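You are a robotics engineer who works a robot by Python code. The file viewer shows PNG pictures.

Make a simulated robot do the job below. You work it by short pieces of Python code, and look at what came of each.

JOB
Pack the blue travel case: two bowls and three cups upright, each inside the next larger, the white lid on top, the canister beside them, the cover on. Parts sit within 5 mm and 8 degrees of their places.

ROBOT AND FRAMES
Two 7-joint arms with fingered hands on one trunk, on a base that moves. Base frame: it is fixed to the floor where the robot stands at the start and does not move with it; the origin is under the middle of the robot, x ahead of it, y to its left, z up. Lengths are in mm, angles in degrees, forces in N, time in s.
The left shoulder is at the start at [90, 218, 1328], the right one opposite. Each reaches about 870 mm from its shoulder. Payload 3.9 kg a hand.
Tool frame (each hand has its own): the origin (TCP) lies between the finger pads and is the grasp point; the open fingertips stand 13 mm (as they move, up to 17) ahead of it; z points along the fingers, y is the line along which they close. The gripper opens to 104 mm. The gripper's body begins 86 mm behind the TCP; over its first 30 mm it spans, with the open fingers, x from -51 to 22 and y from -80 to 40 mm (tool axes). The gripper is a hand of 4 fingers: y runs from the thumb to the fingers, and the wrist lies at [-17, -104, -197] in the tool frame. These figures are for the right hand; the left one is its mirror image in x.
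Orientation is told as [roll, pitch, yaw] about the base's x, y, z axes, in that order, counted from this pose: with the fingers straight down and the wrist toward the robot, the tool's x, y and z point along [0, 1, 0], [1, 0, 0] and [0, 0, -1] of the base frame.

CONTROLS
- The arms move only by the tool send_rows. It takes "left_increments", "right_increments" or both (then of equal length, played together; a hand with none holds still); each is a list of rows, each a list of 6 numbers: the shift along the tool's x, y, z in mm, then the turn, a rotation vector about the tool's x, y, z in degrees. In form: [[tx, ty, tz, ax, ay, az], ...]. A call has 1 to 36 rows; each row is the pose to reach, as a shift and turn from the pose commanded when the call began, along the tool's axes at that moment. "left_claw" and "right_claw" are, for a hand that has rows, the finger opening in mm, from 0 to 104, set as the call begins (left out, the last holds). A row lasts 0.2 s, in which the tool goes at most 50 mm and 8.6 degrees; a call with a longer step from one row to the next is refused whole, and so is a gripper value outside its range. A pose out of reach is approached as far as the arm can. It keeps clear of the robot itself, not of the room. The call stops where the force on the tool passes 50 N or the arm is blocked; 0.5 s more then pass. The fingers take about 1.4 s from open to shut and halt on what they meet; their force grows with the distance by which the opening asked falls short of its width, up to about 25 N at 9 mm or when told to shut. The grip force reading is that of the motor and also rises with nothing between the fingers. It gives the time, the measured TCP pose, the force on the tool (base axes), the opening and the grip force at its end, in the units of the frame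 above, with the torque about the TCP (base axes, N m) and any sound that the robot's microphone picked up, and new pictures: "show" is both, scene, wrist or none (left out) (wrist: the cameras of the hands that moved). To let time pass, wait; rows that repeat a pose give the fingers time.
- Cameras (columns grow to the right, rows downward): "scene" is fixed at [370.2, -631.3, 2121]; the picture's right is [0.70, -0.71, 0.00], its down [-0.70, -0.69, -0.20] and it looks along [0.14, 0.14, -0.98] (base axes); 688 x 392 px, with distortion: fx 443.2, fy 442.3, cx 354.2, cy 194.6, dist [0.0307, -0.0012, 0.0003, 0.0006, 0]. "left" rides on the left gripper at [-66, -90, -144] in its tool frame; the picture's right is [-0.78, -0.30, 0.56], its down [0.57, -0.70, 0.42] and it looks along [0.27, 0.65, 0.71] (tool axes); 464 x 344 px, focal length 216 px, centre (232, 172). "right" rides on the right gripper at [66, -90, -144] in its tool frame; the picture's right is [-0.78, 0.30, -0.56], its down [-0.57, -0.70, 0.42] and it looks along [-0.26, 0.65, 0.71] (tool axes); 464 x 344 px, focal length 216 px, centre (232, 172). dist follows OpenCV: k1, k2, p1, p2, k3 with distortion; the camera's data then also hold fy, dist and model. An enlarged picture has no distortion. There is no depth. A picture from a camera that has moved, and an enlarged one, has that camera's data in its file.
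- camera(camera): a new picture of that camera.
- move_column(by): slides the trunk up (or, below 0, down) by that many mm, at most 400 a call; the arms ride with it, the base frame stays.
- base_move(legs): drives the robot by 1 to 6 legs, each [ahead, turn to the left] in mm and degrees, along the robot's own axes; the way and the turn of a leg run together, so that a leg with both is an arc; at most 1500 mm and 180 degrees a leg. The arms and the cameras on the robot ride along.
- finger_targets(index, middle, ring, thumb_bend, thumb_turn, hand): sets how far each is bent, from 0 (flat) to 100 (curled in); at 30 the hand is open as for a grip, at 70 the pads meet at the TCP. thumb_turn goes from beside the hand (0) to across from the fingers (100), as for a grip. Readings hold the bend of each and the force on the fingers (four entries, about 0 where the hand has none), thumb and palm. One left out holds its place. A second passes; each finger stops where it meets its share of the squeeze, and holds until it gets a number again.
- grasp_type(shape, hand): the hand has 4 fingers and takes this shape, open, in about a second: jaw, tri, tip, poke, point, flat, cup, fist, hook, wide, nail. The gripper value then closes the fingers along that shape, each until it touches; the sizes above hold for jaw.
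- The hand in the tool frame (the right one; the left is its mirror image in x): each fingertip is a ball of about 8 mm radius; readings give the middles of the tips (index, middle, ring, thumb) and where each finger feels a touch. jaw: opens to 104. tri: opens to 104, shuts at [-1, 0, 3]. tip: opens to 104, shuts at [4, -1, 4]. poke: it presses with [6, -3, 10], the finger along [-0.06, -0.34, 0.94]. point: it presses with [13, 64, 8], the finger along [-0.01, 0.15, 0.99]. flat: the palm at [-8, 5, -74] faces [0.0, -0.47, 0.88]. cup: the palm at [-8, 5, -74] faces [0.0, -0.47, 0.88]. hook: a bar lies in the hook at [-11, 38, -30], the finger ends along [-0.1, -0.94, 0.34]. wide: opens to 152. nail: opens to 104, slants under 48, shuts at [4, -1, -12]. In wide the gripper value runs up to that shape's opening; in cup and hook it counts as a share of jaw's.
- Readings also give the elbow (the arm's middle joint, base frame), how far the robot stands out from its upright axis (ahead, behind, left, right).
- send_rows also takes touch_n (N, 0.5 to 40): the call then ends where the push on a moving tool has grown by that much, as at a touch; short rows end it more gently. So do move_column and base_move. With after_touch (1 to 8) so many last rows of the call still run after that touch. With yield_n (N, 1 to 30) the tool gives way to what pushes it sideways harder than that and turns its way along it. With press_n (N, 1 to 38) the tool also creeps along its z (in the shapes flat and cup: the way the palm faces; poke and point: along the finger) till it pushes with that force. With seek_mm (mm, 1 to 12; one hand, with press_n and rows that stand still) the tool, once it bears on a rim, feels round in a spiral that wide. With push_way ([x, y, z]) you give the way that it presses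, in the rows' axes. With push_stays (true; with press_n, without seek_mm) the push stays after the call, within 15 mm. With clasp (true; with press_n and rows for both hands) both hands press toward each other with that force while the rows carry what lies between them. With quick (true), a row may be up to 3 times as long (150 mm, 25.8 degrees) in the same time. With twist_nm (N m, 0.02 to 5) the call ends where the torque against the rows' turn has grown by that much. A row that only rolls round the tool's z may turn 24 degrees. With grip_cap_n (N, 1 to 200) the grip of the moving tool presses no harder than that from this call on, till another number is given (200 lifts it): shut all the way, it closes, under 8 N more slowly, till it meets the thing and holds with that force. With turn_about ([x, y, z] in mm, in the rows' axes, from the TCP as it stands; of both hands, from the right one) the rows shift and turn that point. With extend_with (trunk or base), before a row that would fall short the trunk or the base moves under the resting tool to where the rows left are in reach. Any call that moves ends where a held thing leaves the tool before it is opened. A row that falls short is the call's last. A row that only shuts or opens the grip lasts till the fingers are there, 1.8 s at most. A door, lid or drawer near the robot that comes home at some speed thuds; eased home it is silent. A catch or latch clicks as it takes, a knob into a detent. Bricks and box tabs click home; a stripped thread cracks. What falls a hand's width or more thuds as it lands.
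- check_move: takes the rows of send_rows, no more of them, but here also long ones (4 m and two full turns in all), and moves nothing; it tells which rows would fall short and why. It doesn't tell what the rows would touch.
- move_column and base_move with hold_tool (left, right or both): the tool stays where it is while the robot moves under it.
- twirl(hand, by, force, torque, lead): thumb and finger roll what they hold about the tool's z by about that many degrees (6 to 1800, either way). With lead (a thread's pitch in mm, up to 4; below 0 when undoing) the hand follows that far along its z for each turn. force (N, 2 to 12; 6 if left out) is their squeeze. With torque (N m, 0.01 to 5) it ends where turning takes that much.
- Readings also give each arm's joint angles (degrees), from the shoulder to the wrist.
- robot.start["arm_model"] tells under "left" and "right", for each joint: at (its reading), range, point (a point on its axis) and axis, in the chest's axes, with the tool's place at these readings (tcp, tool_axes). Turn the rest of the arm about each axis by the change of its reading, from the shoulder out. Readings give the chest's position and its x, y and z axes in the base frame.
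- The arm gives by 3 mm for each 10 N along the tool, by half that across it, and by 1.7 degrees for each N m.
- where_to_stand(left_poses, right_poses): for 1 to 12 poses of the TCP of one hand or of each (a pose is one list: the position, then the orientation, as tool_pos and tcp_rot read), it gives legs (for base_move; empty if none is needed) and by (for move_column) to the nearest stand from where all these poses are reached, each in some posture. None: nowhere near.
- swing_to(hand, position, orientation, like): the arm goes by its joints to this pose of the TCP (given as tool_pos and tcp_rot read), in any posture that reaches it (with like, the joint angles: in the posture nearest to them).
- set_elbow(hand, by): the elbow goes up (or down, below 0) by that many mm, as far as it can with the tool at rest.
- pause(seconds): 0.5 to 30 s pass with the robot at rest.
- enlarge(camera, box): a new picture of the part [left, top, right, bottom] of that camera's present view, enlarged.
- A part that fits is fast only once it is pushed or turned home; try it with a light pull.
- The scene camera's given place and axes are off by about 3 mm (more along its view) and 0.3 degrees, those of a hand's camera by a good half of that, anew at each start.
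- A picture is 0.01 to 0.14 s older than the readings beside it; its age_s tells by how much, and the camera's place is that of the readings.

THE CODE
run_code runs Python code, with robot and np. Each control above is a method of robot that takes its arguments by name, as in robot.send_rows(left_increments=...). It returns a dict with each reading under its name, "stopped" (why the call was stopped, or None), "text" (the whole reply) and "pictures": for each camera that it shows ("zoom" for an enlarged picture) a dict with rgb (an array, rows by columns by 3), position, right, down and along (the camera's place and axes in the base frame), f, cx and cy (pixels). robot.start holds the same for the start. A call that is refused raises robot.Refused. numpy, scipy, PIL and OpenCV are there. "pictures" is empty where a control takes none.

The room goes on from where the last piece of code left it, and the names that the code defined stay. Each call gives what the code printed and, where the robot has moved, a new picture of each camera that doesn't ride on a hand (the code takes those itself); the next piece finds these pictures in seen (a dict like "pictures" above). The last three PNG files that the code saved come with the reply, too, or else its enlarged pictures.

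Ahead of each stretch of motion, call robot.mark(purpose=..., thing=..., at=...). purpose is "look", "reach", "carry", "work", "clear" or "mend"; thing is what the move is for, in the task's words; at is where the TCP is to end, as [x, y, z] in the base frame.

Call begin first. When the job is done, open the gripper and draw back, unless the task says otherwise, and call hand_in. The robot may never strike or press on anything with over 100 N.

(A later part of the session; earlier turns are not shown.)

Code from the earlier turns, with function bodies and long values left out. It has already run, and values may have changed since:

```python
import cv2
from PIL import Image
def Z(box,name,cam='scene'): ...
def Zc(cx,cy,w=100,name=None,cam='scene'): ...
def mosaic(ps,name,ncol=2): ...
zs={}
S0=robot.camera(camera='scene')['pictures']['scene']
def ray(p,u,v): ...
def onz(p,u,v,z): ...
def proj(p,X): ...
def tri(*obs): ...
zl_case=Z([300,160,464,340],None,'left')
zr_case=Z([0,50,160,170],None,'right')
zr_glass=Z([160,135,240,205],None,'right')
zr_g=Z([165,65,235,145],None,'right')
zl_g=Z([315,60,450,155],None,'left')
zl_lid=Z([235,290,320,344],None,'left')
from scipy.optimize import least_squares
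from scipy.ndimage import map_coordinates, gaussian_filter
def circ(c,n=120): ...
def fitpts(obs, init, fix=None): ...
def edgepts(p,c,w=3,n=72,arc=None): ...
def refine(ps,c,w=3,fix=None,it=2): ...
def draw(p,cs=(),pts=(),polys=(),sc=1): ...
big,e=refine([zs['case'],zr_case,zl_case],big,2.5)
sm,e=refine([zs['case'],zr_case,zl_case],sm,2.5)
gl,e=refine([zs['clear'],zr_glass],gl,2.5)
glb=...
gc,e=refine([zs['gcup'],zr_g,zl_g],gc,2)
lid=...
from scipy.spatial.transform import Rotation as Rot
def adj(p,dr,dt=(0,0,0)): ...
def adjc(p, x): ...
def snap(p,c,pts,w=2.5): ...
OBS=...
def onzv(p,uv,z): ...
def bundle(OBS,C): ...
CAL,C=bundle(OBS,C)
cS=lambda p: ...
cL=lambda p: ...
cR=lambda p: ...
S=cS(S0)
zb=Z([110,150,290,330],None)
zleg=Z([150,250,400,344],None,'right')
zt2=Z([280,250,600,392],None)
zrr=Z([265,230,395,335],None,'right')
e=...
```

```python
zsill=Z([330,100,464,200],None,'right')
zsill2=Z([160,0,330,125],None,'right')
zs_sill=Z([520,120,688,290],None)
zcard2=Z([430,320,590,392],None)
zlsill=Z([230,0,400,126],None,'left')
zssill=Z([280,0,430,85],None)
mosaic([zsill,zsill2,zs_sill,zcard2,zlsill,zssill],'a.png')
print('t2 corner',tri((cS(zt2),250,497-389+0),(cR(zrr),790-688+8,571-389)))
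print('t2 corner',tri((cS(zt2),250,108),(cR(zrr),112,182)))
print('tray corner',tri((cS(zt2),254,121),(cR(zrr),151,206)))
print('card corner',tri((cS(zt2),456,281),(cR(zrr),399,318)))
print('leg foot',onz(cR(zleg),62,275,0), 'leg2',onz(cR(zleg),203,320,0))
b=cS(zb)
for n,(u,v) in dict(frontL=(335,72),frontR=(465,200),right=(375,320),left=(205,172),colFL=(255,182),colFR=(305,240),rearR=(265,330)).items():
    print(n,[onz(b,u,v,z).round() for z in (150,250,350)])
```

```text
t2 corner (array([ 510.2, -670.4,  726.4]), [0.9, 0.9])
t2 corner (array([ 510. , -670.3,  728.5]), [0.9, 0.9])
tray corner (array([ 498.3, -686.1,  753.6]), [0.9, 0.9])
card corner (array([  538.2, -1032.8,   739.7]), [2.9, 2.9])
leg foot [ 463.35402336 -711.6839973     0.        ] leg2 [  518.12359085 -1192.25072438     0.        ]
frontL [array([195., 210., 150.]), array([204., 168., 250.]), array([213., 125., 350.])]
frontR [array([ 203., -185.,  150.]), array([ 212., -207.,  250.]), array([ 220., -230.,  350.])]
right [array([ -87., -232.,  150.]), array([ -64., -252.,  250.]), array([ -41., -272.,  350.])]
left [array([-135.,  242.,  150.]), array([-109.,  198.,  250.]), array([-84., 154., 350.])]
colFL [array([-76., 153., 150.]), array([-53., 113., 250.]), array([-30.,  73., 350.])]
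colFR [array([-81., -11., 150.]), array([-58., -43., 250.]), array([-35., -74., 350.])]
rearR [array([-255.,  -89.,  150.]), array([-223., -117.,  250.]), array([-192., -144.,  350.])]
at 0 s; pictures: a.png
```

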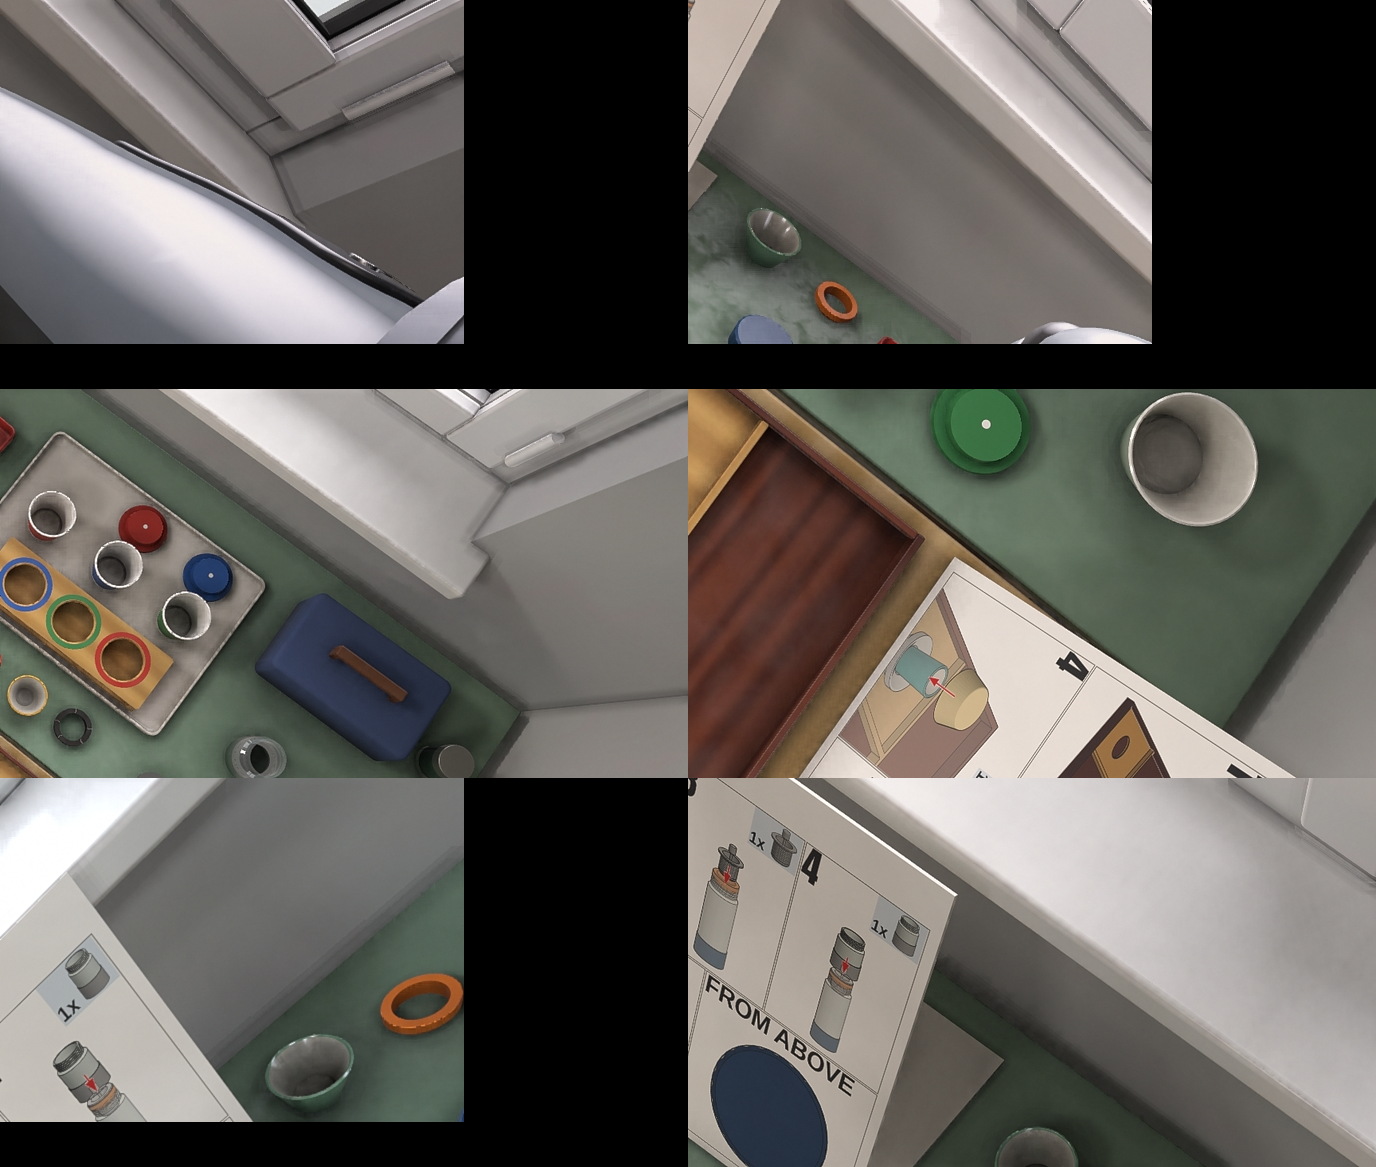

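```python
def plane(p,a,b):
    o,d1=ray(p,*a); _,d2=ray(p,*b); n=np.cross(d1,d2); return o,n/np.linalg.norm(n)
def hit(p,uv,pl):
    o,d=ray(p,*uv); return o+d*((pl[0]-o)@pl[1])/(d@pl[1])
pl=plane(cR(zsill2),(180,0),(464,240))
print('sill',hit(cS(zs_sill),(160,0),pl).round(),hit(cS(zs_sill),(447,208),pl).round())
print('card top',tri((cS(zssill),269,118),(cL(zlsill),70,95)))
print('card rear foot',onz(cS(zssill),316,282,730).round())
ZT=730
# white bowl
p=cS(zs['bowl'])
wbp=[(252,190),(452,204),(345,93),(358,302)]
for z in (780,790,800,810):
    c,e=fitpts([(p,wbp)],[680,-1080,z,50],{2:z}); c,e=refine([p],c,2.5,{2:z}); print('wb rim',c,e)
c,e=fitpts([(p,[(258,190),(367,192),(310,127),(314,252)])],[680,-1080,735,30],{2:735}); print('wb floor',c,e)
p=cS(zs['can'])
for z in (790,800,810,820):
    c,e=fitpts([(p,[(369,195),(477,200),(420,142),(424,251)])],[890,-1150,z,24],{2:z});print('can top',c,e)
c,e=fitpts([(p,[(310,190),(345,146),(325,232),(360,248)])],[890,-1150,730,23],{2:730});print('can bottom',c,e)
p=cS(zs['small'])
for nm,pts,fl in (('red',[(219,144),(321,144),(270,93),(270,196)],[(243,152),(282,152),(262,132),(262,171)]),('yel',[(338,250),(458,250),(398,190),(398,311)],[(361,254),(415,254),(388,227),(388,282)])):
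    for z in (750,760,770):
        c,e=fitpts([(p,pts)],[570,-650,z,25],{2:z}); c,e=refine([p],c,2,{2:z});print(nm,c,e)
    print(nm,'floor',fitpts([(p,fl)],[570,-650,734,12],{2:734}))
c,e=fitpts([(cS(zs['small']),[(338,250),(458,250),(398,190),(398,311)]),(cR(zrr),[(149,105),(201,123),(168,74),(184,146)])],[580,-697,760,27]);print('yel stereo',c,e)
p=cS(zs['gcup']); print('g floor',fitpts([(p,[(312,215),(376,215),(344,186),(344,243)])],[839,-175,734,12],{2:734}))
# case outline
def rect(p,pts,z): return np.array([onz(p,u,v,z) for u,v in pts]).round(1)
print('foam S',rect(cS(zs['case']),[(278,14),(536,200),(414,350),(156,164)],763))
print('foam R',rect(cR(zr_case),[(152,28),(438,192),(358,305),(12,124)],763))
```

```text
sill [ 912. -554.  992.] [ 939. -941. 1018.]
card top (array([852. , -93.6, 993.7]), [0.8, 0.8])
card rear foot [894. -88. 730.]
wb rim [  692.  -1092.6   780.     43.1] 0.28
wb rim [  689.7 -1089.1   790.     42.8] 0.26
wb rim [  687.2 -1085.7   800.     42.5] 0.26
wb rim [  684.9 -1082.3   810.     42.1] 0.27
wb floor [  693.4 -1093.6   735.     25.4] 1.34
can top [  893.7 -1147.1   790.     23.2] 0.02
can top [  889.7 -1143.3   800.     23. ] 0.02
can top [  885.8 -1139.4   810.     22.8] 0.02
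can top [  881.9 -1135.5   820.     22.7] 0.02
can bottom [  897.3 -1150.4   730.     22.9] 0.35
red [ 571.2 -624.   750.    23.3] 0.1
red [ 569.8 -624.1  760.    23.1] 0.1
red [ 568.3 -624.1  770.    23. ] 0.09
red floor (array([ 569.1, -624. ,  734. ,    9. ]), 0.0)
yel [ 577.2 -698.1  750.    26.9] 0.07
yel [ 575.7 -697.7  760.    26.7] 0.08
yel [ 574.2 -697.2  770.    26.5] 0.08
yel floor (array([ 575. , -697.3,  734. ,   12.4]), 0.08)
yel stereo [ 576.  -697.4  762.4   27.4] 2.31
g floor (array([ 839.6, -174.7,  734. ,   15.4]), 0.34)
foam S [[ 625.9   33.7  763. ]
 [ 651.8 -162.3  763. ]
 [ 536.7 -177.7  763. ]
 [ 509.2   15.4  763. ]]
foam R [[ 623.2   32.3  763. ]
 [ 656.2 -162.4  763. ]
 [ 535.4 -176.6  763. ]
 [ 511.8   15.5  763. ]]
at 0 s; pictures: none, as the robot has not moved
```

```python
def ortho(p,z,xr,yr,s=2.0,grid=50):
    xs=np.arange(xr[1],xr[0],-1/s); ys=np.arange(yr[1],yr[0],-1/s)
    XX,YY=np.meshgrid(xs,ys,indexing='ij')
    q=proj(p,np.c_[XX.ravel(),YY.ravel(),np.full(XX.size,z)])-.5
    im=cv2.remap(p['rgb'],q[:,0].reshape(XX.shape).astype(np.float32),q[:,1].reshape(XX.shape).astype(np.float32),cv2.INTER_LINEAR)
    if grid:
        ov=im.copy()
        for x in range(int(np.ceil(xr[0]/grid))*grid,int(xr[1]),grid):
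            r=int(round((xr[1]-x)*s)); cv2.line(ov,(0,r),(im.shape[1],r),(255,255,0),1); cv2.putText(im,str(x),(2,r-2),0,.4,(255,255,255),1); cv2.putText(ov,str(x),(2,r-2),0,.4,(255,255,255),1)
        for y in range(int(np.ceil(yr[0]/grid))*grid,int(yr[1]),grid):
            c=int(round((yr[1]-y)*s)); cv2.line(ov,(c,0),(c,im.shape[0]),(255,255,0),1); cv2.putText(im,str(y),(c+2,12),0,.4,(255,255,255),1); cv2.putText(ov,str(y),(c+2,12),0,.4,(255,255,255),1)
        im=cv2.addWeighted(im,.7,ov,.3,0)
    return im
zfar=Z([490,195,650,345],None)
Image.fromarray(ortho(cS(zfar),730,(560,1050),(-1260,-820),2)).save('a.png')
Image.fromarray(ortho(S,730,(-100,1100),(-1300,500),0.75,100)).save('b.png')
h1=Zc(225,40,100); h2=Zc(275,180,100); h3=Z([0,90,170,290],None); h4=Z([170,110,260,200],None,'left'); h5=Z([170,250,260,330],None,'right'); h6=Z([220,110,300,190],None,'right')
mosaic([h1,h2,h3,h4,h5,h6],'c.png')
```

```text
at 0 s; pictures: a.png, b.png, c.png
```

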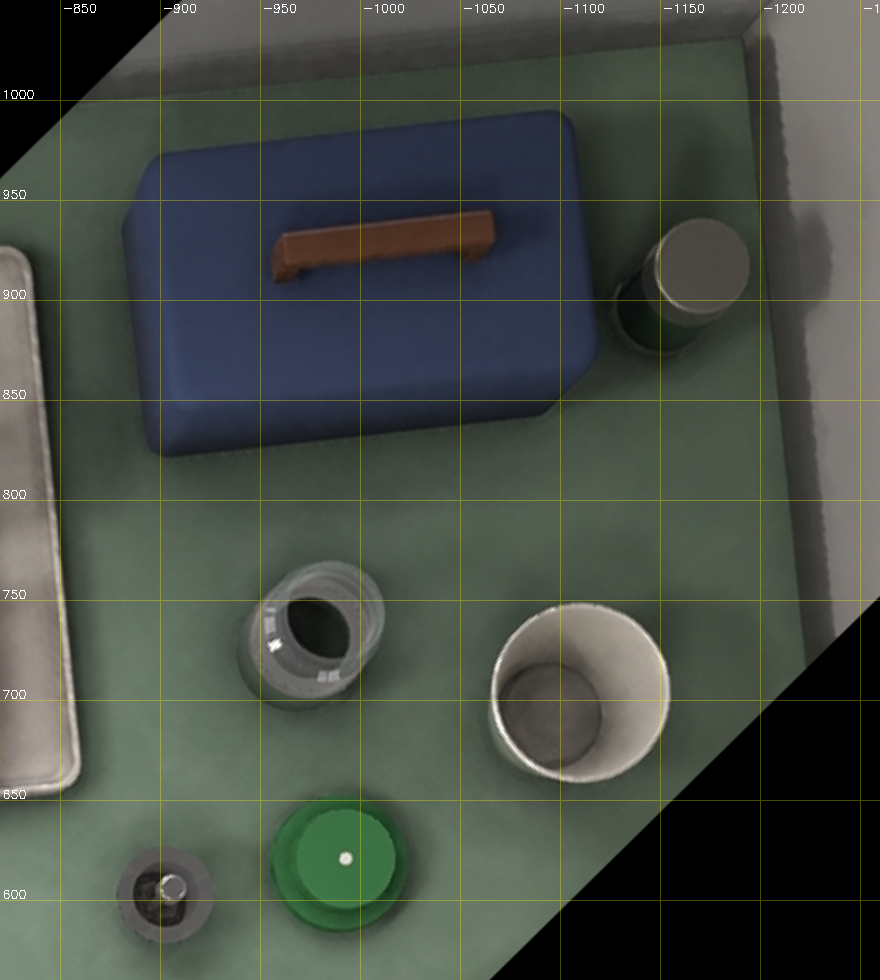

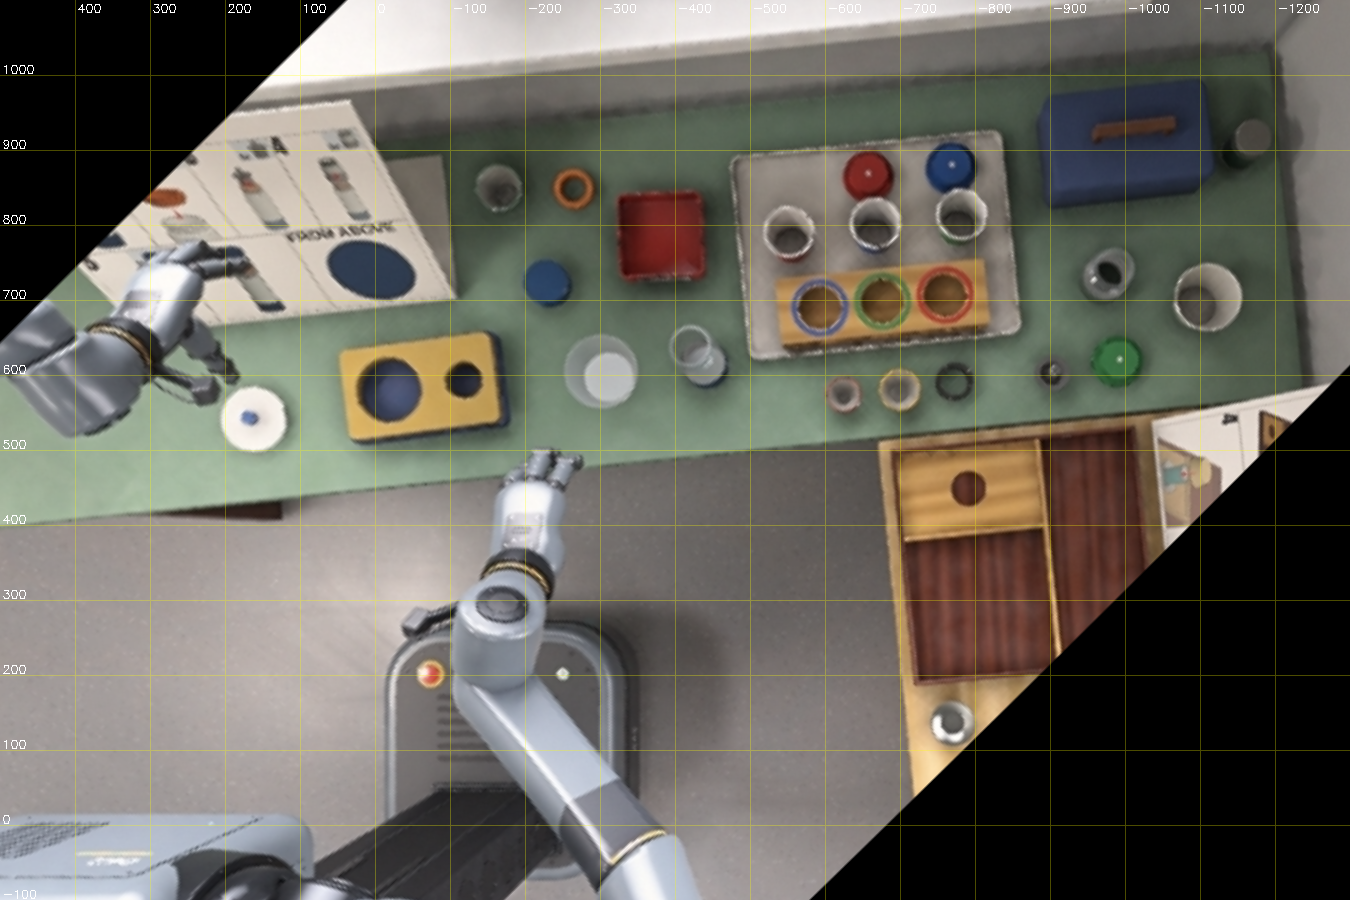

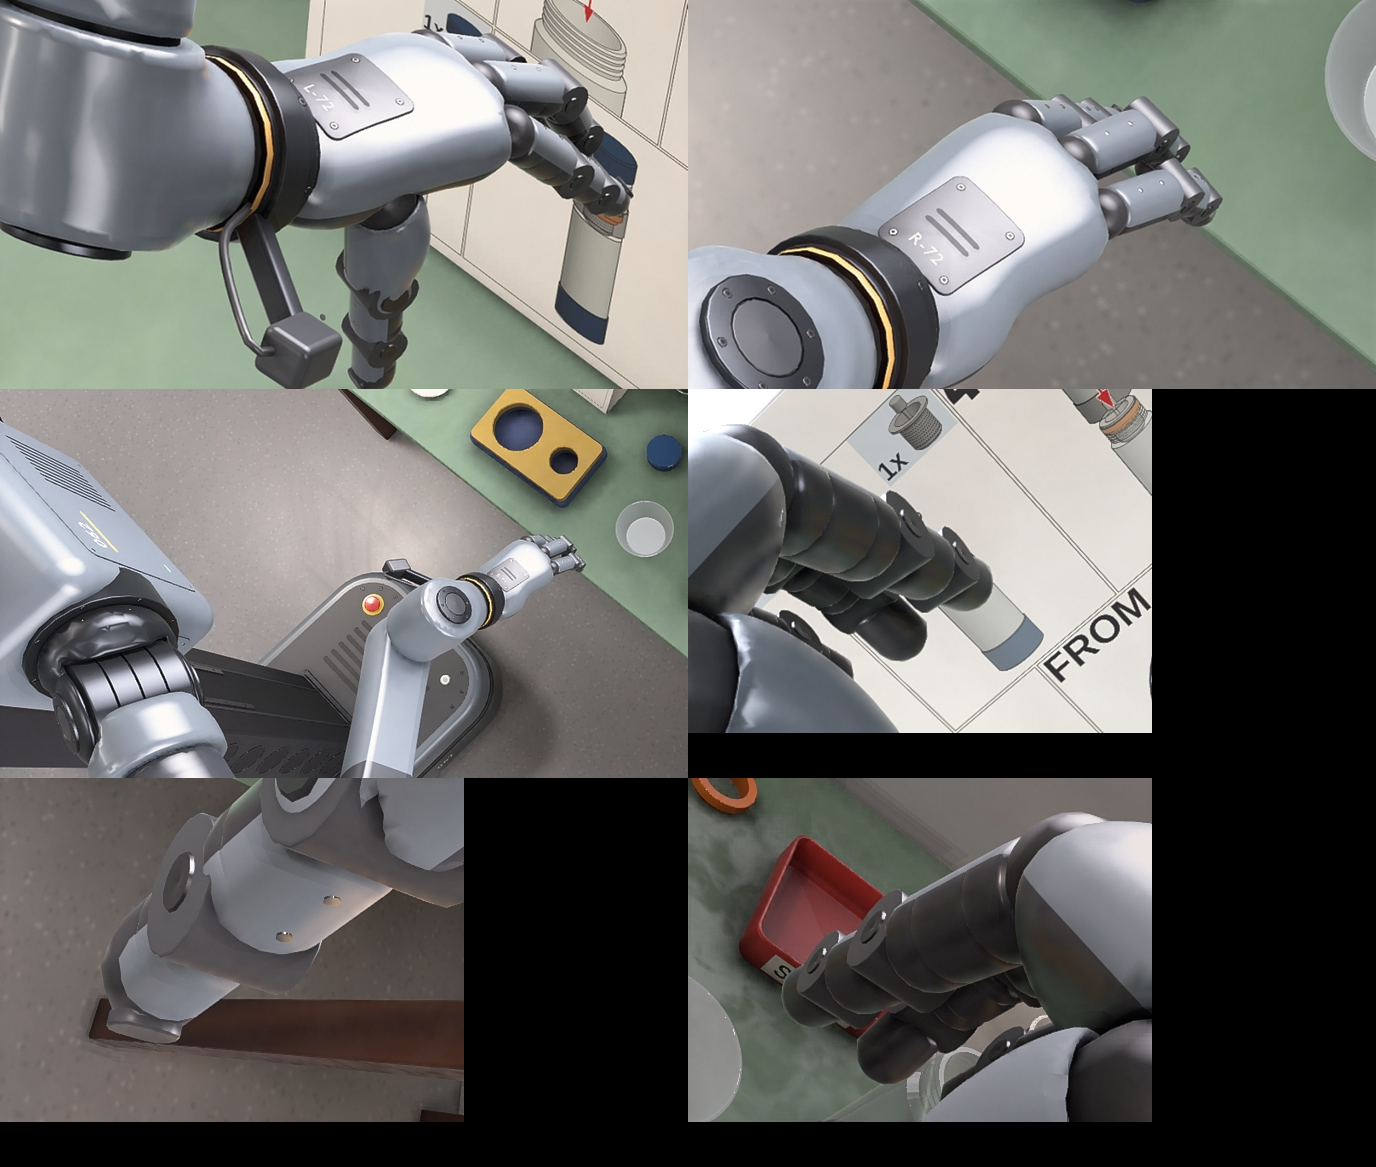

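```python
AM=robot.start['arm_model']
R0t=np.array([[0,1,0],[1,0,0],[0,0,-1.]]).T
def Rrpy(r,p,y): return Rot.from_euler('xyz',[r,p,y],degrees=True).as_matrix()@R0t
def rpy(R): return Rot.from_matrix(R@R0t.T).as_euler('xyz',degrees=True)
def rod(a,t):
    K=np.array([[0,-a[2],a[1]],[a[2],0,-a[0]],[-a[1],a[0],0]]); return np.eye(3)+np.sin(t)*K+(1-np.cos(t))*K@K
MOD={}
for h in ('left','right'):
    m=AM[h]; ax=np.array(m['axis']); ax/=np.linalg.norm(ax,axis=1)[:,None]
    U,_,V=np.linalg.svd(np.array(m['tool_axes']).T)
    MOD[h]=dict(at=np.array(m['at']),rng=np.array(m['range']),pt=np.array(m['point']),ax=ax,tcp=np.array(m['tcp']),R=U@V)
def fk(h,q):
    m=MOD[h]; R=np.eye(3); t=np.zeros(3); P=[];A=[]
    for i in range(7):
        P.append(R@m['pt'][i]+t); A.append(R@m['ax'][i])
        Ri=rod(m['ax'][i],np.radians(q[i]-m['at'][i])); t=t+R@(m['pt'][i]-Ri@m['pt'][i]); R=R@Ri
    return R@m['tcp']+t,R@m['R'],np.array(P),np.array(A)
def ik(h,pos,R,q0,it=60,centre=0.0):
    m=MOD[h]; q=np.array(q0,float); lo,hi=m['rng'].T; mid=(lo+hi)/2; half=(hi-lo)/2
    for k in range(it):
        p,Rc,P,A=fk(h,q)
        e=np.r_[(pos-p)/200,Rot.from_matrix(R@Rc.T).as_rotvec()]
        J=np.r_[np.cross(A,p-P).T/200,A.T]
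        Ji=J.T@np.linalg.inv(J@J.T+1e-3*np.eye(6))
        dq=Ji@e
        if centre and k<it-10:
            u=(q-mid)/half; dq+=(np.eye(7)-np.linalg.pinv(J)@J)@(-centre*u**5)
        elif np.linalg.norm(e)<1e-3: break
        s=np.abs(dq).max(); dq*=min(1,0.3/max(s,1e-9))
        q=np.clip(q+np.degrees(dq),lo,hi)
    p,Rc,P,A=fk(h,q)
    return q,np.linalg.norm(pos-p)+200*np.linalg.norm(Rot.from_matrix(R@Rc.T).as_rotvec()),P
def Rz(a): return Rot.from_euler('z',a,degrees=True).as_matrix()
def tochest(st,pos,R):  # st=(x,y,heading,chest z)
    M=Rz(st[2]).T; return M@(np.array(pos,float)-[st[0],st[1],st[3]]),M@R
def trunkclr(P):
    pts=np.r_[np.linspace(P[3],P[5],8),[P[6]]]
    d=np.maximum(np.abs(pts-[0,0,-40])-[125,140,200],0); return np.linalg.norm(d,axis=1).min()
seeds={'right':[MOD['right']['at'],[30,45,30,90,60,-30,60],[60,20,60,90,100,-50,100],[0,80,0,40,30,-30,30],[77,44,80,87,128,-62,109]]}
def best(h,st,pos,R):
    p,Rc=tochest(st,pos,R); out=None
    for s in seeds[h]:
        q,e,P=ik(h,p,Rc,s,50,0.6)
        lo,hi=MOD[h]['rng'].T; mg=min((q-lo).min(),(hi-q).min())
        sc=min(mg,25)-e*5
        if out is None or sc>out[0]: out=(sc,q,e,mg,P)
        if e<1 and mg>20: break
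    return out
print(np.linalg.norm(np.diff(MOD['right']['pt'],axis=0),axis=1))
print(fk('right',[0]*7)[2].round(),fk('right',[0]*7)[0].round(),fk('right',[0]*7)[1].round(2))
KP=dict(wb=([692,-1093,770],(0,0,-45)),can=([897,-1150,770],(-15,-15,-5)),cov=([885,-985,820],(0,0,5.6)),covp=([582,-73,850],(0,0,7.5)),canp=([588,-130,800],(-15,-15,45)),big=([576,-33,790],(0,0,70)),gc=([839,-175,757],(0,0,60)),red=([569,-624,755],(0,0,90)),yel=([575,-697,757],(0,0,70)))
for st in [(380,-420,35,1111),(380,-420,20,1111),(330,-420,30,1111),(330,-420,10,1111)]:
    print(st)
    for k,(p,r) in KP.items():
        sc,q,e,mg,P=best('right',st,p,Rrpy(*r)); print('  ',k,q.round(),'err',round(e,1),'mg',round(mg),'elbow z',round(P[3][2]+st[3]),'trunk',round(trunkclr(P)))
```

```text
[ 69.50294958  86.73580576 204.5940615  113.07174713 239.7899289
  54.98017825]
[[  70. -153.    0.]
 [  70. -223.    0.]
 [  70. -223.  -87.]
 [ 100. -223. -289.]
 [  70. -223. -398.]
 [  70. -284. -630.]
 [  70. -284. -685.]] [  35. -268. -850.] [[-0.   0.8 -0.6]
 [ 1.   0.  -0. ]
 [-0.  -0.6 -0.8]]
(380, -420, 35, 1111)
   wb [-29.  13.  93.  98.  36. -75. -11.] err 0.0 mg 36 elbow z 872 trunk 163
   can [-45.  47.  53.  41. -59.  37.  95.] err 0.2 mg 21 elbow z 993 trunk 294
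   cov [-31.  31.  76.  96.  62. -83. -32.] err 0.0 mg 32 elbow z 916 trunk 245
   covp [116.   5. -98. 110.  83. -87. 155.] err 0.0 mg 17 elbow z 1225 trunk 151
   canp [-12.  -9. -74. 104. -64. -86.  45.] err 0.0 mg 14 elbow z 834 trunk 0
   big [ 60.  14. -85. 110.  22. -79.  77.] err 0.0 mg 34 elbow z 974 trunk 182
   gc [ 32.  49. -59. 119.  24. -63.  51.] err 0.0 mg 25 elbow z 951 trunk 241
   red [ -66.  -23.   45.  139. -110.  105.   56.] err 69.9 mg 0 elbow z 963 trunk 4
   yel [-66. -23.  59. 128. -99. 101.  65.] err 23.3 mg 0 elbow z 968 trunk 21
(380, -420, 20, 1111)
   wb [-22.  15.  75. 105.  30. -76.  -4.] err 0.0 mg 38 elbow z 859 trunk 182
   can [-11.  40.  64.  71.  52. -54. -48.] err 0.0 mg 55 elbow z 908 trunk 287
   cov [-25.  41.  54. 100.  63. -77. -23.] err 0.0 mg 38 elbow z 926 trunk 284
   covp [119.  -9. -93.  99.  80. -86. 145.] err 0.0 mg 14 elbow z 1207 trunk 114
   canp [ -6. -12. -83.  98. -56. -85.  44.] err 0.0 mg 11 elbow z 835 trunk 0
   big [ 71.  -0. -91. 100.  30. -70.  75.] err 0.0 mg 23 elbow z 1008 trunk 150
   gc [ 45.  32. -68. 107.  28. -62.  44.] err 0.0 mg 37 elbow z 945 trunk 233
   red [ -66.   -3.   30.  141. -110.   96.   71.] err 29.2 mg 0 elbow z 967 trunk 68
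   yel [ -66.   -8.   44.  133. -101.   95.   75.] err 0.2 mg 0 elbow z 968 trunk 62
(330, -420, 30, 1111)
   wb [-23.  18.  83.  98.  29. -75.  -5.] err 0.0 mg 40 elbow z 867 trunk 192
   can [-14.  46.  73.  57.  54. -52. -54.] err 0.0 mg 52 elbow z 936 trunk 309
   cov [-26.  41.  64.  90.  61. -79. -28.] err 0.0 mg 36 elbow z 929 trunk 285
   covp [111.   7. -98. 108.  76. -88. 147.] err 0.0 mg 25 elbow z 1205 trunk 173
   canp [ -3.  -6. -71. 105. -54. -86.  43.] err 0.0 mg 17 elbow z 827 trunk 3
   big [ 61.  14. -83. 106.  25. -73.  69.] err 0.0 mg 37 elbow z 979 trunk 212
   gc [ 40.  45. -61. 109.  32. -58.  43.] err 0.0 mg 35 elbow z 960 trunk 262
   red [ -66.   -4.   37.  136. -105.   95.   74.] err 5.3 mg 0 elbow z 968 trunk 71
   yel [-63. -11.  52. 128. -99.  96.  78.] err 0.0 mg 3 elbow z 955 trunk 53
(330, -420, 10, 1111)
   wb [-19.  25.  53. 103.  26. -73.  10.] err 0.0 mg 41 elbow z 869 trunk 224
   can [  2.  93. -50.  64.  61.   8.  35.] err 0.0 mg 54 elbow z 1102 trunk 373
   cov [-16.  64.  25.  90.  73. -61. -12.] err 0.0 mg 50 elbow z 995 trunk 347
   covp [116. -12. -92.  93.  73. -84. 135.] err 0.0 mg 11 elbow z 1187 trunk 121
   canp [ 19.  -9. -87.  98. -34. -90.  51.] err 0.1 mg 14 elbow z 845 trunk 33
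   big [ 77.  -6. -91.  91.  37. -60.  67.] err 0.0 mg 17 elbow z 1028 trunk 164
   gc [ 56.  20. -71.  89.  39. -55.  34.] err 0.0 mg 43 elbow z 966 trunk 234
   red [-53.  41.  17. 134. -98.  76.  95.] err 0.0 mg 10 elbow z 984 trunk 193
   yel [ -54.   19.   32.  130. -100.   86.   94.] err 0.0 mg 12 elbow z 947 trunk 165
at 0 s; pictures: none, as the robot has not moved
```

```python
import time, itertools
def Rtl(yaw,lean=0,pitch=0): return Rrpy(lean,pitch,yaw)
def best2(h,st,pos,Rs,sds):
    out=None
    for tag,R in Rs:
        p,Rc=tochest(st,pos,R)
        w=p+Rc@np.array([-17,-104,-197.])
        if np.linalg.norm(w-[70,-223,0])>625: continue
        for s in sds:
            q,e,P=ik(h,p,Rc,s,28,0.6)
            lo,hi=MOD[h]['rng'].T; mg=min((q-lo).min(),(hi-q).min())
            sc=min(mg,30,(trunkclr(P)-60)/2,(P[3][2]+st[3]-900)/2)-e*5
            if out is None or sc>out[0]: out=(sc,tag,q,e,mg,P)
    return out
K2=dict(wb=([692,-1093,770],[(y,Rtl(y)) for y in (-45,)],[[0,50,20,80,40,-50,20]]),
 can=([897,-1150,770],[(y,Rtl(y,-25)) for y in (-10,)],[[0,70,20,60,60,-40,0]]),
 cov=([885,-985,820],[(5.6,Rtl(5.6))],[[0,60,20,80,70,-60,0]]),
 covp=([582,-73,850],[(7.5,Rtl(7.5))],[[100,5,-90,100,70,-85,140],[50,10,-70,100,0,-80,100]]),
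 canp=([588,-130,800],[(y,Rtl(y,-25)) for y in (60,90)],[[60,14,-80,100,20,-70,70]]),
 big=([576,-33,790],[(y,Rtl(y)) for y in (70,)],[[60,14,-80,100,20,-70,70]]),
 gc=([839,-175,757],[(y,Rtl(y)) for y in (50,)],[[40,30,-60,100,20,-60,50]]),
 red=([569,-624,755],[(y,Rtl(y)) for y in (0,60)],[MOD['right']['at']]))
t=time.time()
for st in [(x,y,hd,z) for x,y in ((300,-400),(360,-410)) for hd in (5,20,35) for z in (1130,1220,1311)]:
    s=''
    for k,(p,Rs,sd) in K2.items():
        o=best2('right',st,p,Rs,sd); s+=f' {k}:{"--" if o is None else str(round(o[0]))+"("+str(o[1])+")"}'
    print(st,s)
print(time.time()-t)
```

```text
(300, -400, 5, 1130)  wb:10(-45) can:-- cov:30(5.6) covp:10(7.5) canp:24(90) big:16(70) gc:30(50) red:-407(0)
(300, -400, 5, 1220)  wb:30(-45) can:-- cov:30(5.6) covp:4(7.5) canp:24(90) big:12(70) gc:29(50) red:17(60)
(300, -400, 5, 1311)  wb:30(-45) can:-- cov:-- covp:-70(7.5) canp:17(90) big:4(70) gc:-- red:30(60)
(300, -400, 20, 1130)  wb:-1(-45) can:-- cov:30(5.6) covp:25(7.5) canp:24(90) big:30(70) gc:30(50) red:-57(60)
(300, -400, 20, 1220)  wb:30(-45) can:-- cov:30(5.6) covp:20(7.5) canp:30(90) big:27(70) gc:30(50) red:12(0)
(300, -400, 20, 1311)  wb:30(-45) can:-- cov:30(5.6) covp:14(7.5) canp:26(90) big:21(70) gc:30(50) red:27(0)
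(300, -400, 35, 1130)  wb:2(-45) can:-- cov:30(5.6) covp:23(7.5) canp:14(90) big:30(70) gc:30(50) red:-120(60)
(300, -400, 35, 1220)  wb:30(-45) can:-- cov:30(5.6) covp:15(7.5) canp:28(90) big:30(70) gc:30(50) red:-787(60)
(300, -400, 35, 1311)  wb:29(-45) can:-- cov:-- covp:15(7.5) canp:30(90) big:30(70) gc:30(50) red:19(0)
(360, -410, 5, 1130)  wb:-1(-45) can:30(-10) cov:30(5.6) covp:4(7.5) canp:-3(90) big:11(70) gc:30(50) red:-4(60)
(360, -410, 5, 1220)  wb:30(-45) can:30(-10) cov:30(5.6) covp:-224(7.5) canp:-3(90) big:7(70) gc:30(50) red:16(60)
(360, -410, 5, 1311)  wb:30(-45) can:-- cov:30(5.6) covp:-455(7.5) canp:0(90) big:1(70) gc:21(50) red:30(60)
(360, -410, 20, 1130)  wb:-7(-45) can:30(-10) cov:26(5.6) covp:17(7.5) canp:13(90) big:25(70) gc:22(50) red:-416(60)
(360, -410, 20, 1220)  wb:30(-45) can:30(-10) cov:30(5.6) covp:11(7.5) canp:12(90) big:21(70) gc:30(50) red:12(0)
(360, -410, 20, 1311)  wb:30(-45) can:-- cov:30(5.6) covp:6(7.5) canp:11(90) big:16(70) gc:30(50) red:30(0)
(360, -410, 35, 1130)  wb:-2(-45) can:30(-10) cov:19(5.6) covp:17(7.5) canp:17(60) big:30(70) gc:25(50) red:-1175(60)
(360, -410, 35, 1220)  wb:30(-45) can:-- cov:30(5.6) covp:15(7.5) canp:23(90) big:30(70) gc:30(50) red:17(0)
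(360, -410, 35, 1311)  wb:29(-45) can:-- cov:30(5.6) covp:12(7.5) canp:16(90) big:30(70) gc:30(50) red:23(0)
3.941227674484253
at 0 s; pictures: none, as the robot has not moved
```

```python
from scipy.spatial.transform import Slerp
ST=dict(robot.start)
def upd(r):
    for k,v in r.items():
        if k not in('pictures','text'): ST[k]=v
    return r
def pose(h): return np.array(ST[h+'_tool_pos'],float),Rrpy(*ST[h+'_tcp_rot'])
def dense(h,wps,rad=60,start=None):
    p0,R0_=start or pose(h)
    P=[p0]+[np.array(w[0],float) for w in wps]; Rs=[R0_]
    for w in wps: Rs.append(Rs[-1] if len(w)<2 or w[1] is None else w[1])
    # linear segments in a parameter s, then rounded corners (quadratic blend)
    pts=[];ss=[]; n=len(P)
    L=[np.linalg.norm(P[i+1]-P[i]) for i in range(n-1)]
    cur=P[0]; cs=0.
    for i in range(1,n):
        if i<n-1:
            r=wps[i-1][2] if len(wps[i-1])>2 else rad
            a=min(r/max(L[i-1],1e-6),0.5 if i>1 else 0.9); b=min(r/max(L[i],1e-6),0.5 if i<n-2 else 0.9)
            A=P[i]+(P[i-1]-P[i])*a; B=P[i]+(P[i+1]-P[i])*b
            for t in np.linspace(0,1,30,endpoint=False): pts.append(cur+(A-cur)*t); ss.append(cs+(i-a-cs)*t)
            for t in np.linspace(0,1,30,endpoint=False):
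                pts.append((1-t)**2*A+2*t*(1-t)*P[i]+t*t*B); ss.append((1-t)**2*(i-a)+2*t*(1-t)*i+t*t*(i+b))
            cur=B; cs=i+b
        else:
            for t in np.linspace(0,1,31): pts.append(cur+(P[i]-cur)*t); ss.append(cs+(i-cs)*t)
    rr=Slerp(np.arange(n),Rot.from_matrix(np.array(Rs)))(np.clip(ss,0,n-1))
    return np.array(pts),rr
def timed(pts,rr,v=42,w=7.5,n=None,ein=2.0,eout=3.0):
    d=np.maximum(np.linalg.norm(np.diff(pts,axis=0),axis=1)/v,np.degrees((rr[:-1].inv()*rr[1:]).magnitude())/w)
    u=np.r_[0,np.cumsum(d+1e-9)]
    N=n or max(2,int(np.ceil(u[-1]+(ein+eout)/2)))
    tt=np.linspace(0,N,400); sp=np.minimum(1,np.minimum(tt/ein,(N-tt)/eout)); cum=np.r_[0,np.cumsum((sp[1:]+sp[:-1])/2)]; cum/=cum[-1]
    uu=np.interp(np.arange(1,N+1),tt,cum)*u[-1]
    return np.stack([np.interp(uu,u,pts[:,k]) for k in range(3)],1),Slerp(u,rr)(np.clip(uu,0,u[-1]))
def torows(h,P,RR):
    p0,R=pose(h)
    return [[round(float(x),2) for x in np.r_[R.T@(p-p0),np.degrees(Rot.from_matrix(R.T@r.as_matrix()).as_rotvec())]] for p,r in zip(P,RR)]
def plan(v=42,w=7.5,rad=60,n=None,**hw):
    D={h:dense(h,wps,rad) for h,wps in hw.items()}
    N=n or max(len(timed(*D[h],v,w)[0]) for h in D)
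    return {h+'_increments':torows(h,*timed(*D[h],v,w,N)) for h in D}
def brief(r,hs=('right',)):
    print('t',r['time'],'stopped:',r['stopped'])
    for h in hs:
        print(h,'pos',r[h+'_tool_pos'],'rot',r[h+'_tcp_rot'],'F',r[h+'_wrist_force'],'T',r[h+'_ft_torque'],'w',r[h+'_width'],'grip',r[h+'_finger_force'])
        print('   q',r[h+'_joint angles'],'elbow',r[h+'_elbow'],'ff',r[h+'_finger forces'],'tips',r[h+'_fingertips'])
    known=set(robot.start.keys())
    for k in r:
        if k not in known: print('  ',k,r[k])
def go(rows,**kw):
    r=upd(robot.send_rows(**rows,**kw)); brief(r,[k.split('_')[0] for k in rows]); return r
def chk(rows): 
    r=robot.check_move(**rows); print(len(list(rows.values())[0]),'rows:',r['text']); return r
rows=plan(right=[([560,-312,900],Rtl(0),80),([597,-312,835],Rtl(0))],left=[([380,450,1030],Rtl(0))])
chk(rows); print(np.array(rows['right_increments']).round())
Image.fromarray(ortho(S,0,(-1100,1100),(-1500,1500),0.35,200)).save('a.png')
```

```text
15 rows: every row is in reach
left fingertips at the last pose, as now bent (base frame): [[437.0, 439.0, 1026.0], [438.0, 462.0, 1025.0], [438.0, 486.0, 1029.0], [318.0, 451.0, 1028.0]]
right fingertips at the last pose, as now bent (base frame): [[656.0, -300.0, 832.0], [657.0, -323.0, 831.0], [656.0, -347.0, 835.0], [537.0, -312.0, 834.0]]
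[[ -0.   4.   3.   0.   0.   0.]
 [ -1.  18.  12.   0.   0.   0.]
 [ -1.  35.  24.   0.   0.   0.]
 [ -2.  52.  36.   0.   0.   0.]
 [ -2.  70.  48.   0.   0.   0.]
 [ -3.  87.  60.   0.   0.   0.]
 [ -4. 105.  72.   0.   0.   0.]
 [ -4. 122.  85.   0.   0.   0.]
 [ -5. 138.  99.   0.   0.   0.]
 [ -5. 153. 114.   0.   0.   0.]
 [ -5. 167. 130.   0.   0.   0.]
 [ -5. 179. 147.   0.   0.   0.]
 [ -5. 189. 162.   0.   0.   0.]
 [ -5. 194. 171.   0.   0.   0.]
 [ -5. 196. 174.   0.   0.   0.]]
at 0 s; pictures: scene, a.png
```

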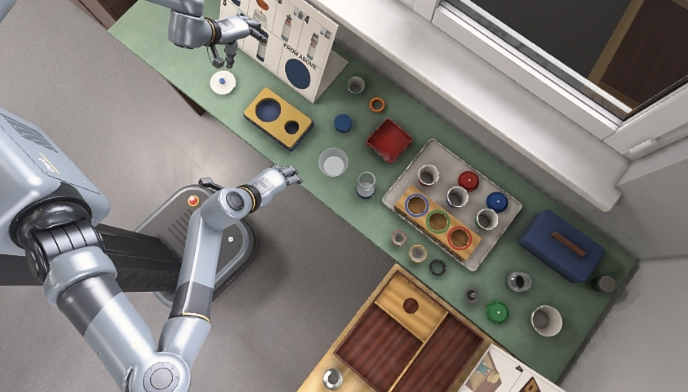

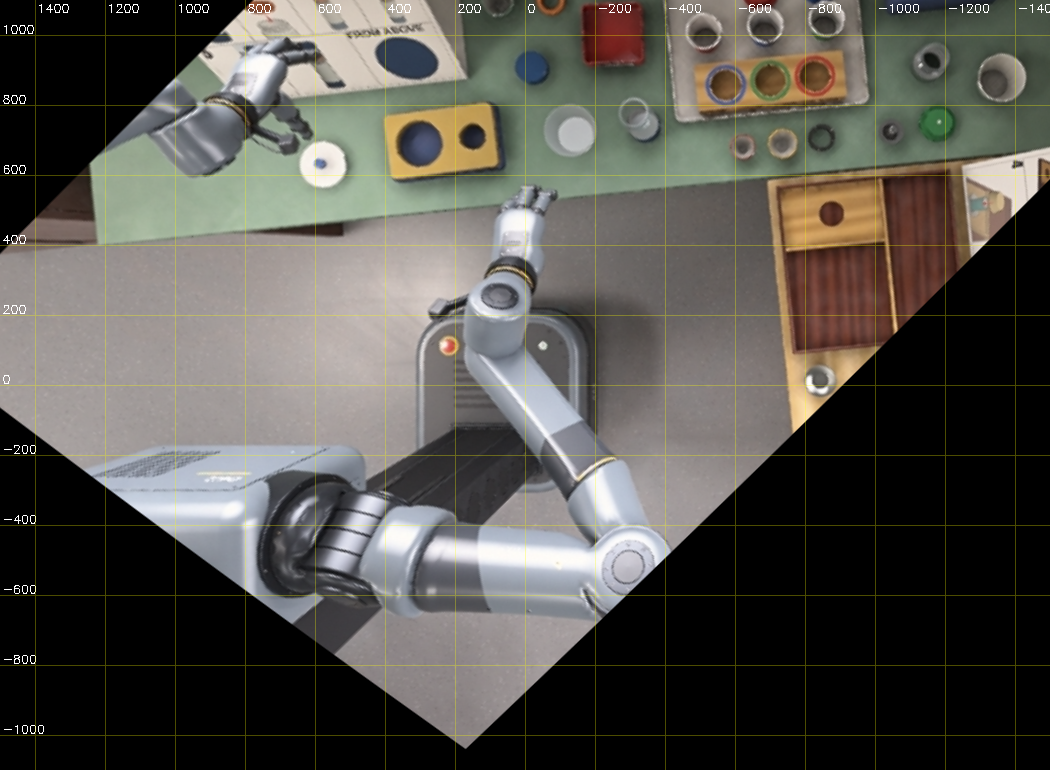

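```python
robot.mark(purpose='reach',thing='glass bowl (the larger bowl)',at=[597,-312,772])
r=upd(robot.grasp_type(shape='tri',hand='right')); brief(r)
rows=plan(right=[([560,-312,900],Rtl(0),80),([597,-312,835],Rtl(0))],left=[([380,450,1030],Rtl(0))])
r=go(rows,right_claw=104,show='wrist')
R1=r['pictures']['right']; L1=r['pictures']['left']
def zoomon(cam,X,half):
    p=robot.camera(camera=cam)['pictures'][cam]; u,v=proj(p,X)[0]; H,W=p['rgb'].shape[:2]
    hw=half*W/H; 
    u=np.clip(u,hw,W-hw); v=np.clip(v,half,H-half)
    return Z([int(u-hw),int(v-half),int(u+hw),int(v+half)],None,cam)
z1=zoomon('right',C['gl'][:3]-[0,0,20],70); z2=zoomon('right',C['big'][:3],70)
mosaic([draw(cR(R1),[C['gl'],C['glb'],C['big'],C['sm']],sc=1.5),draw(cL(L1),[C['lid'],C['big'],C['sm']],sc=1.5),draw(cR(z1),[C['gl'],C['glb']],sc=1.5),draw(cR(z2),[C['big'],C['sm']],sc=1.5)],'a.png')
```

```text
t 0.9 stopped: None
right pos [400.8, -306.6, 1009.0] rot [-0.1, 0.0, 0.1] F [-0.5, -0.4, 0.0] T [0.01, -0.04, -0.03] w 103.9 grip 0.0
   q [-42.7, 92.2, 4.3, 143.7, 23.3, -44.8, 71.7] elbow [25.3, -508.0, 1329.1] ff [0.0, 0.0, 0.0, 0.0, 0.1, 0.0] tips [[11.7, 58.9, 3.3], [-11.4, 59.7, 3.8], [-30.0, -7.6, -51.1], [0.3, -60.1, 0.8]]
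t 5.5 stopped: None
right pos [595.8, -312.3, 834.1] rot [-0.1, 0.0, 0.1] F [0.6, -0.2, 0.4] T [0.0, 0.03, 0.03] w 103.8 grip 0.0
   q [20.3, 54.2, -48.9, 88.8, 24.5, -39.6, 51.7] elbow [180.9, -438.4, 1146.4] ff [0.0, 0.1, 0.0, 0.0, 0.0, 0.0] tips [[11.7, 58.9, 3.3], [-11.4, 59.7, 3.8], [-30.0, -6.7, -53.8], [0.3, -60.1, 0.8]]
left pos [379.9, 450.0, 1028.8] rot [0.1, 0.1, 0.0] F [-0.7, 0.3, -0.1] T [0.0, 0.04, 0.0] w 104.0 grip 0.1
   q [-14.8, 145.5, -35.5, 118.6, -115.0, -12.4, -115.2] elbow [133.2, 405.1, 1530.9] ff [0.0, 0.0, 0.0, 0.1, 0.0, 0.0] tips [[-12.6, 58.6, 3.9], [10.5, 59.9, 3.7], [34.7, 60.2, 0.3], [0.5, -60.0, 0.4]]
   left joints allow a turn about the tool's z of [90.0, -10.0]
   right joints allow a turn about the tool's z of [130.0, -30.0]
at 6 s; pictures: scene, a.png
```

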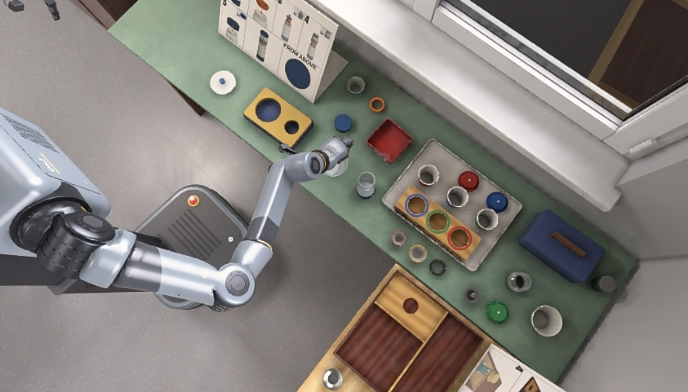

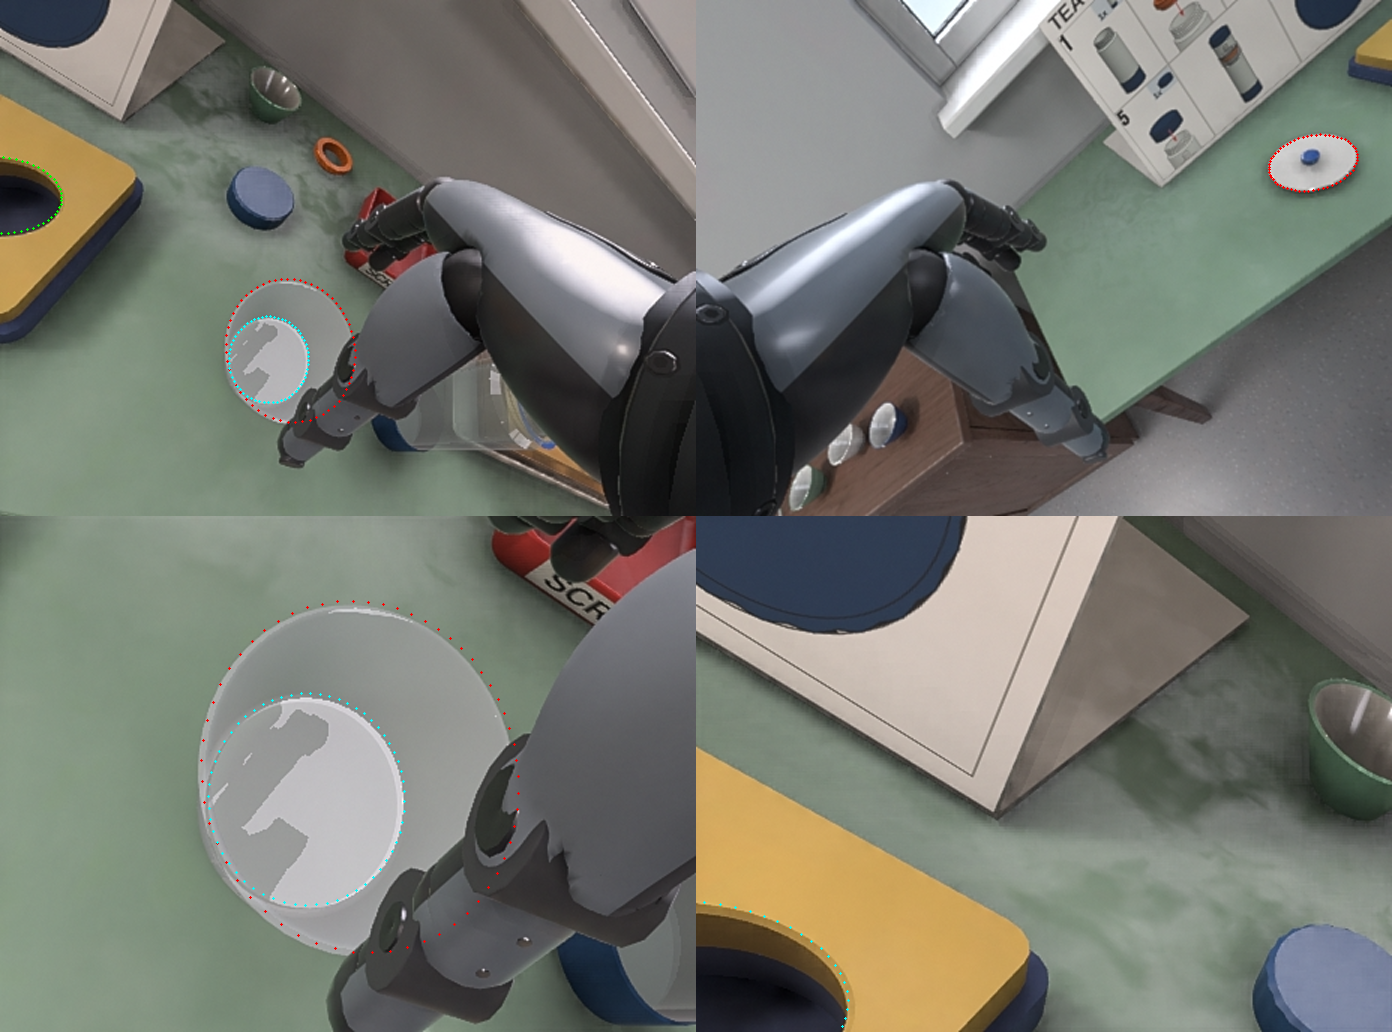

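```python
za=Z([50,240,180,344],None,'left'); zl_lid2=Z([370,75,455,140],None,'left'); zcab=Z([50,0,200,80],None)
zcard=Z([220,0,420,130],None,'left')
mosaic([draw(za,sc=1.5),draw(cL(zl_lid2),[C['lid']],sc=1.5),zcab,draw(zcard,sc=1.5)],'a.png')
print(za['f'],za['position'])
for uv in ((73,326),(101,296),(127,284)):
    print([onz(cL(L1),*uv,z).round() for z in (500,600,700,800)])
```

```text
713.6 [ 289.7  384.8 1172.4]
[array([ 694., 1763.,  500.]), array([ 634., 1558.,  600.]), array([ 574., 1354.,  700.]), array([ 514., 1149.,  800.])]
[array([ 749., 1538.,  500.]), array([ 681., 1366.,  600.]), array([ 612., 1195.,  700.]), array([ 544., 1024.,  800.])]
[array([ 722., 1335.,  500.]), array([ 658., 1194.,  600.]), array([ 593., 1053.,  700.]), array([529., 912., 800.])]
at 6 s; pictures: a.png
```

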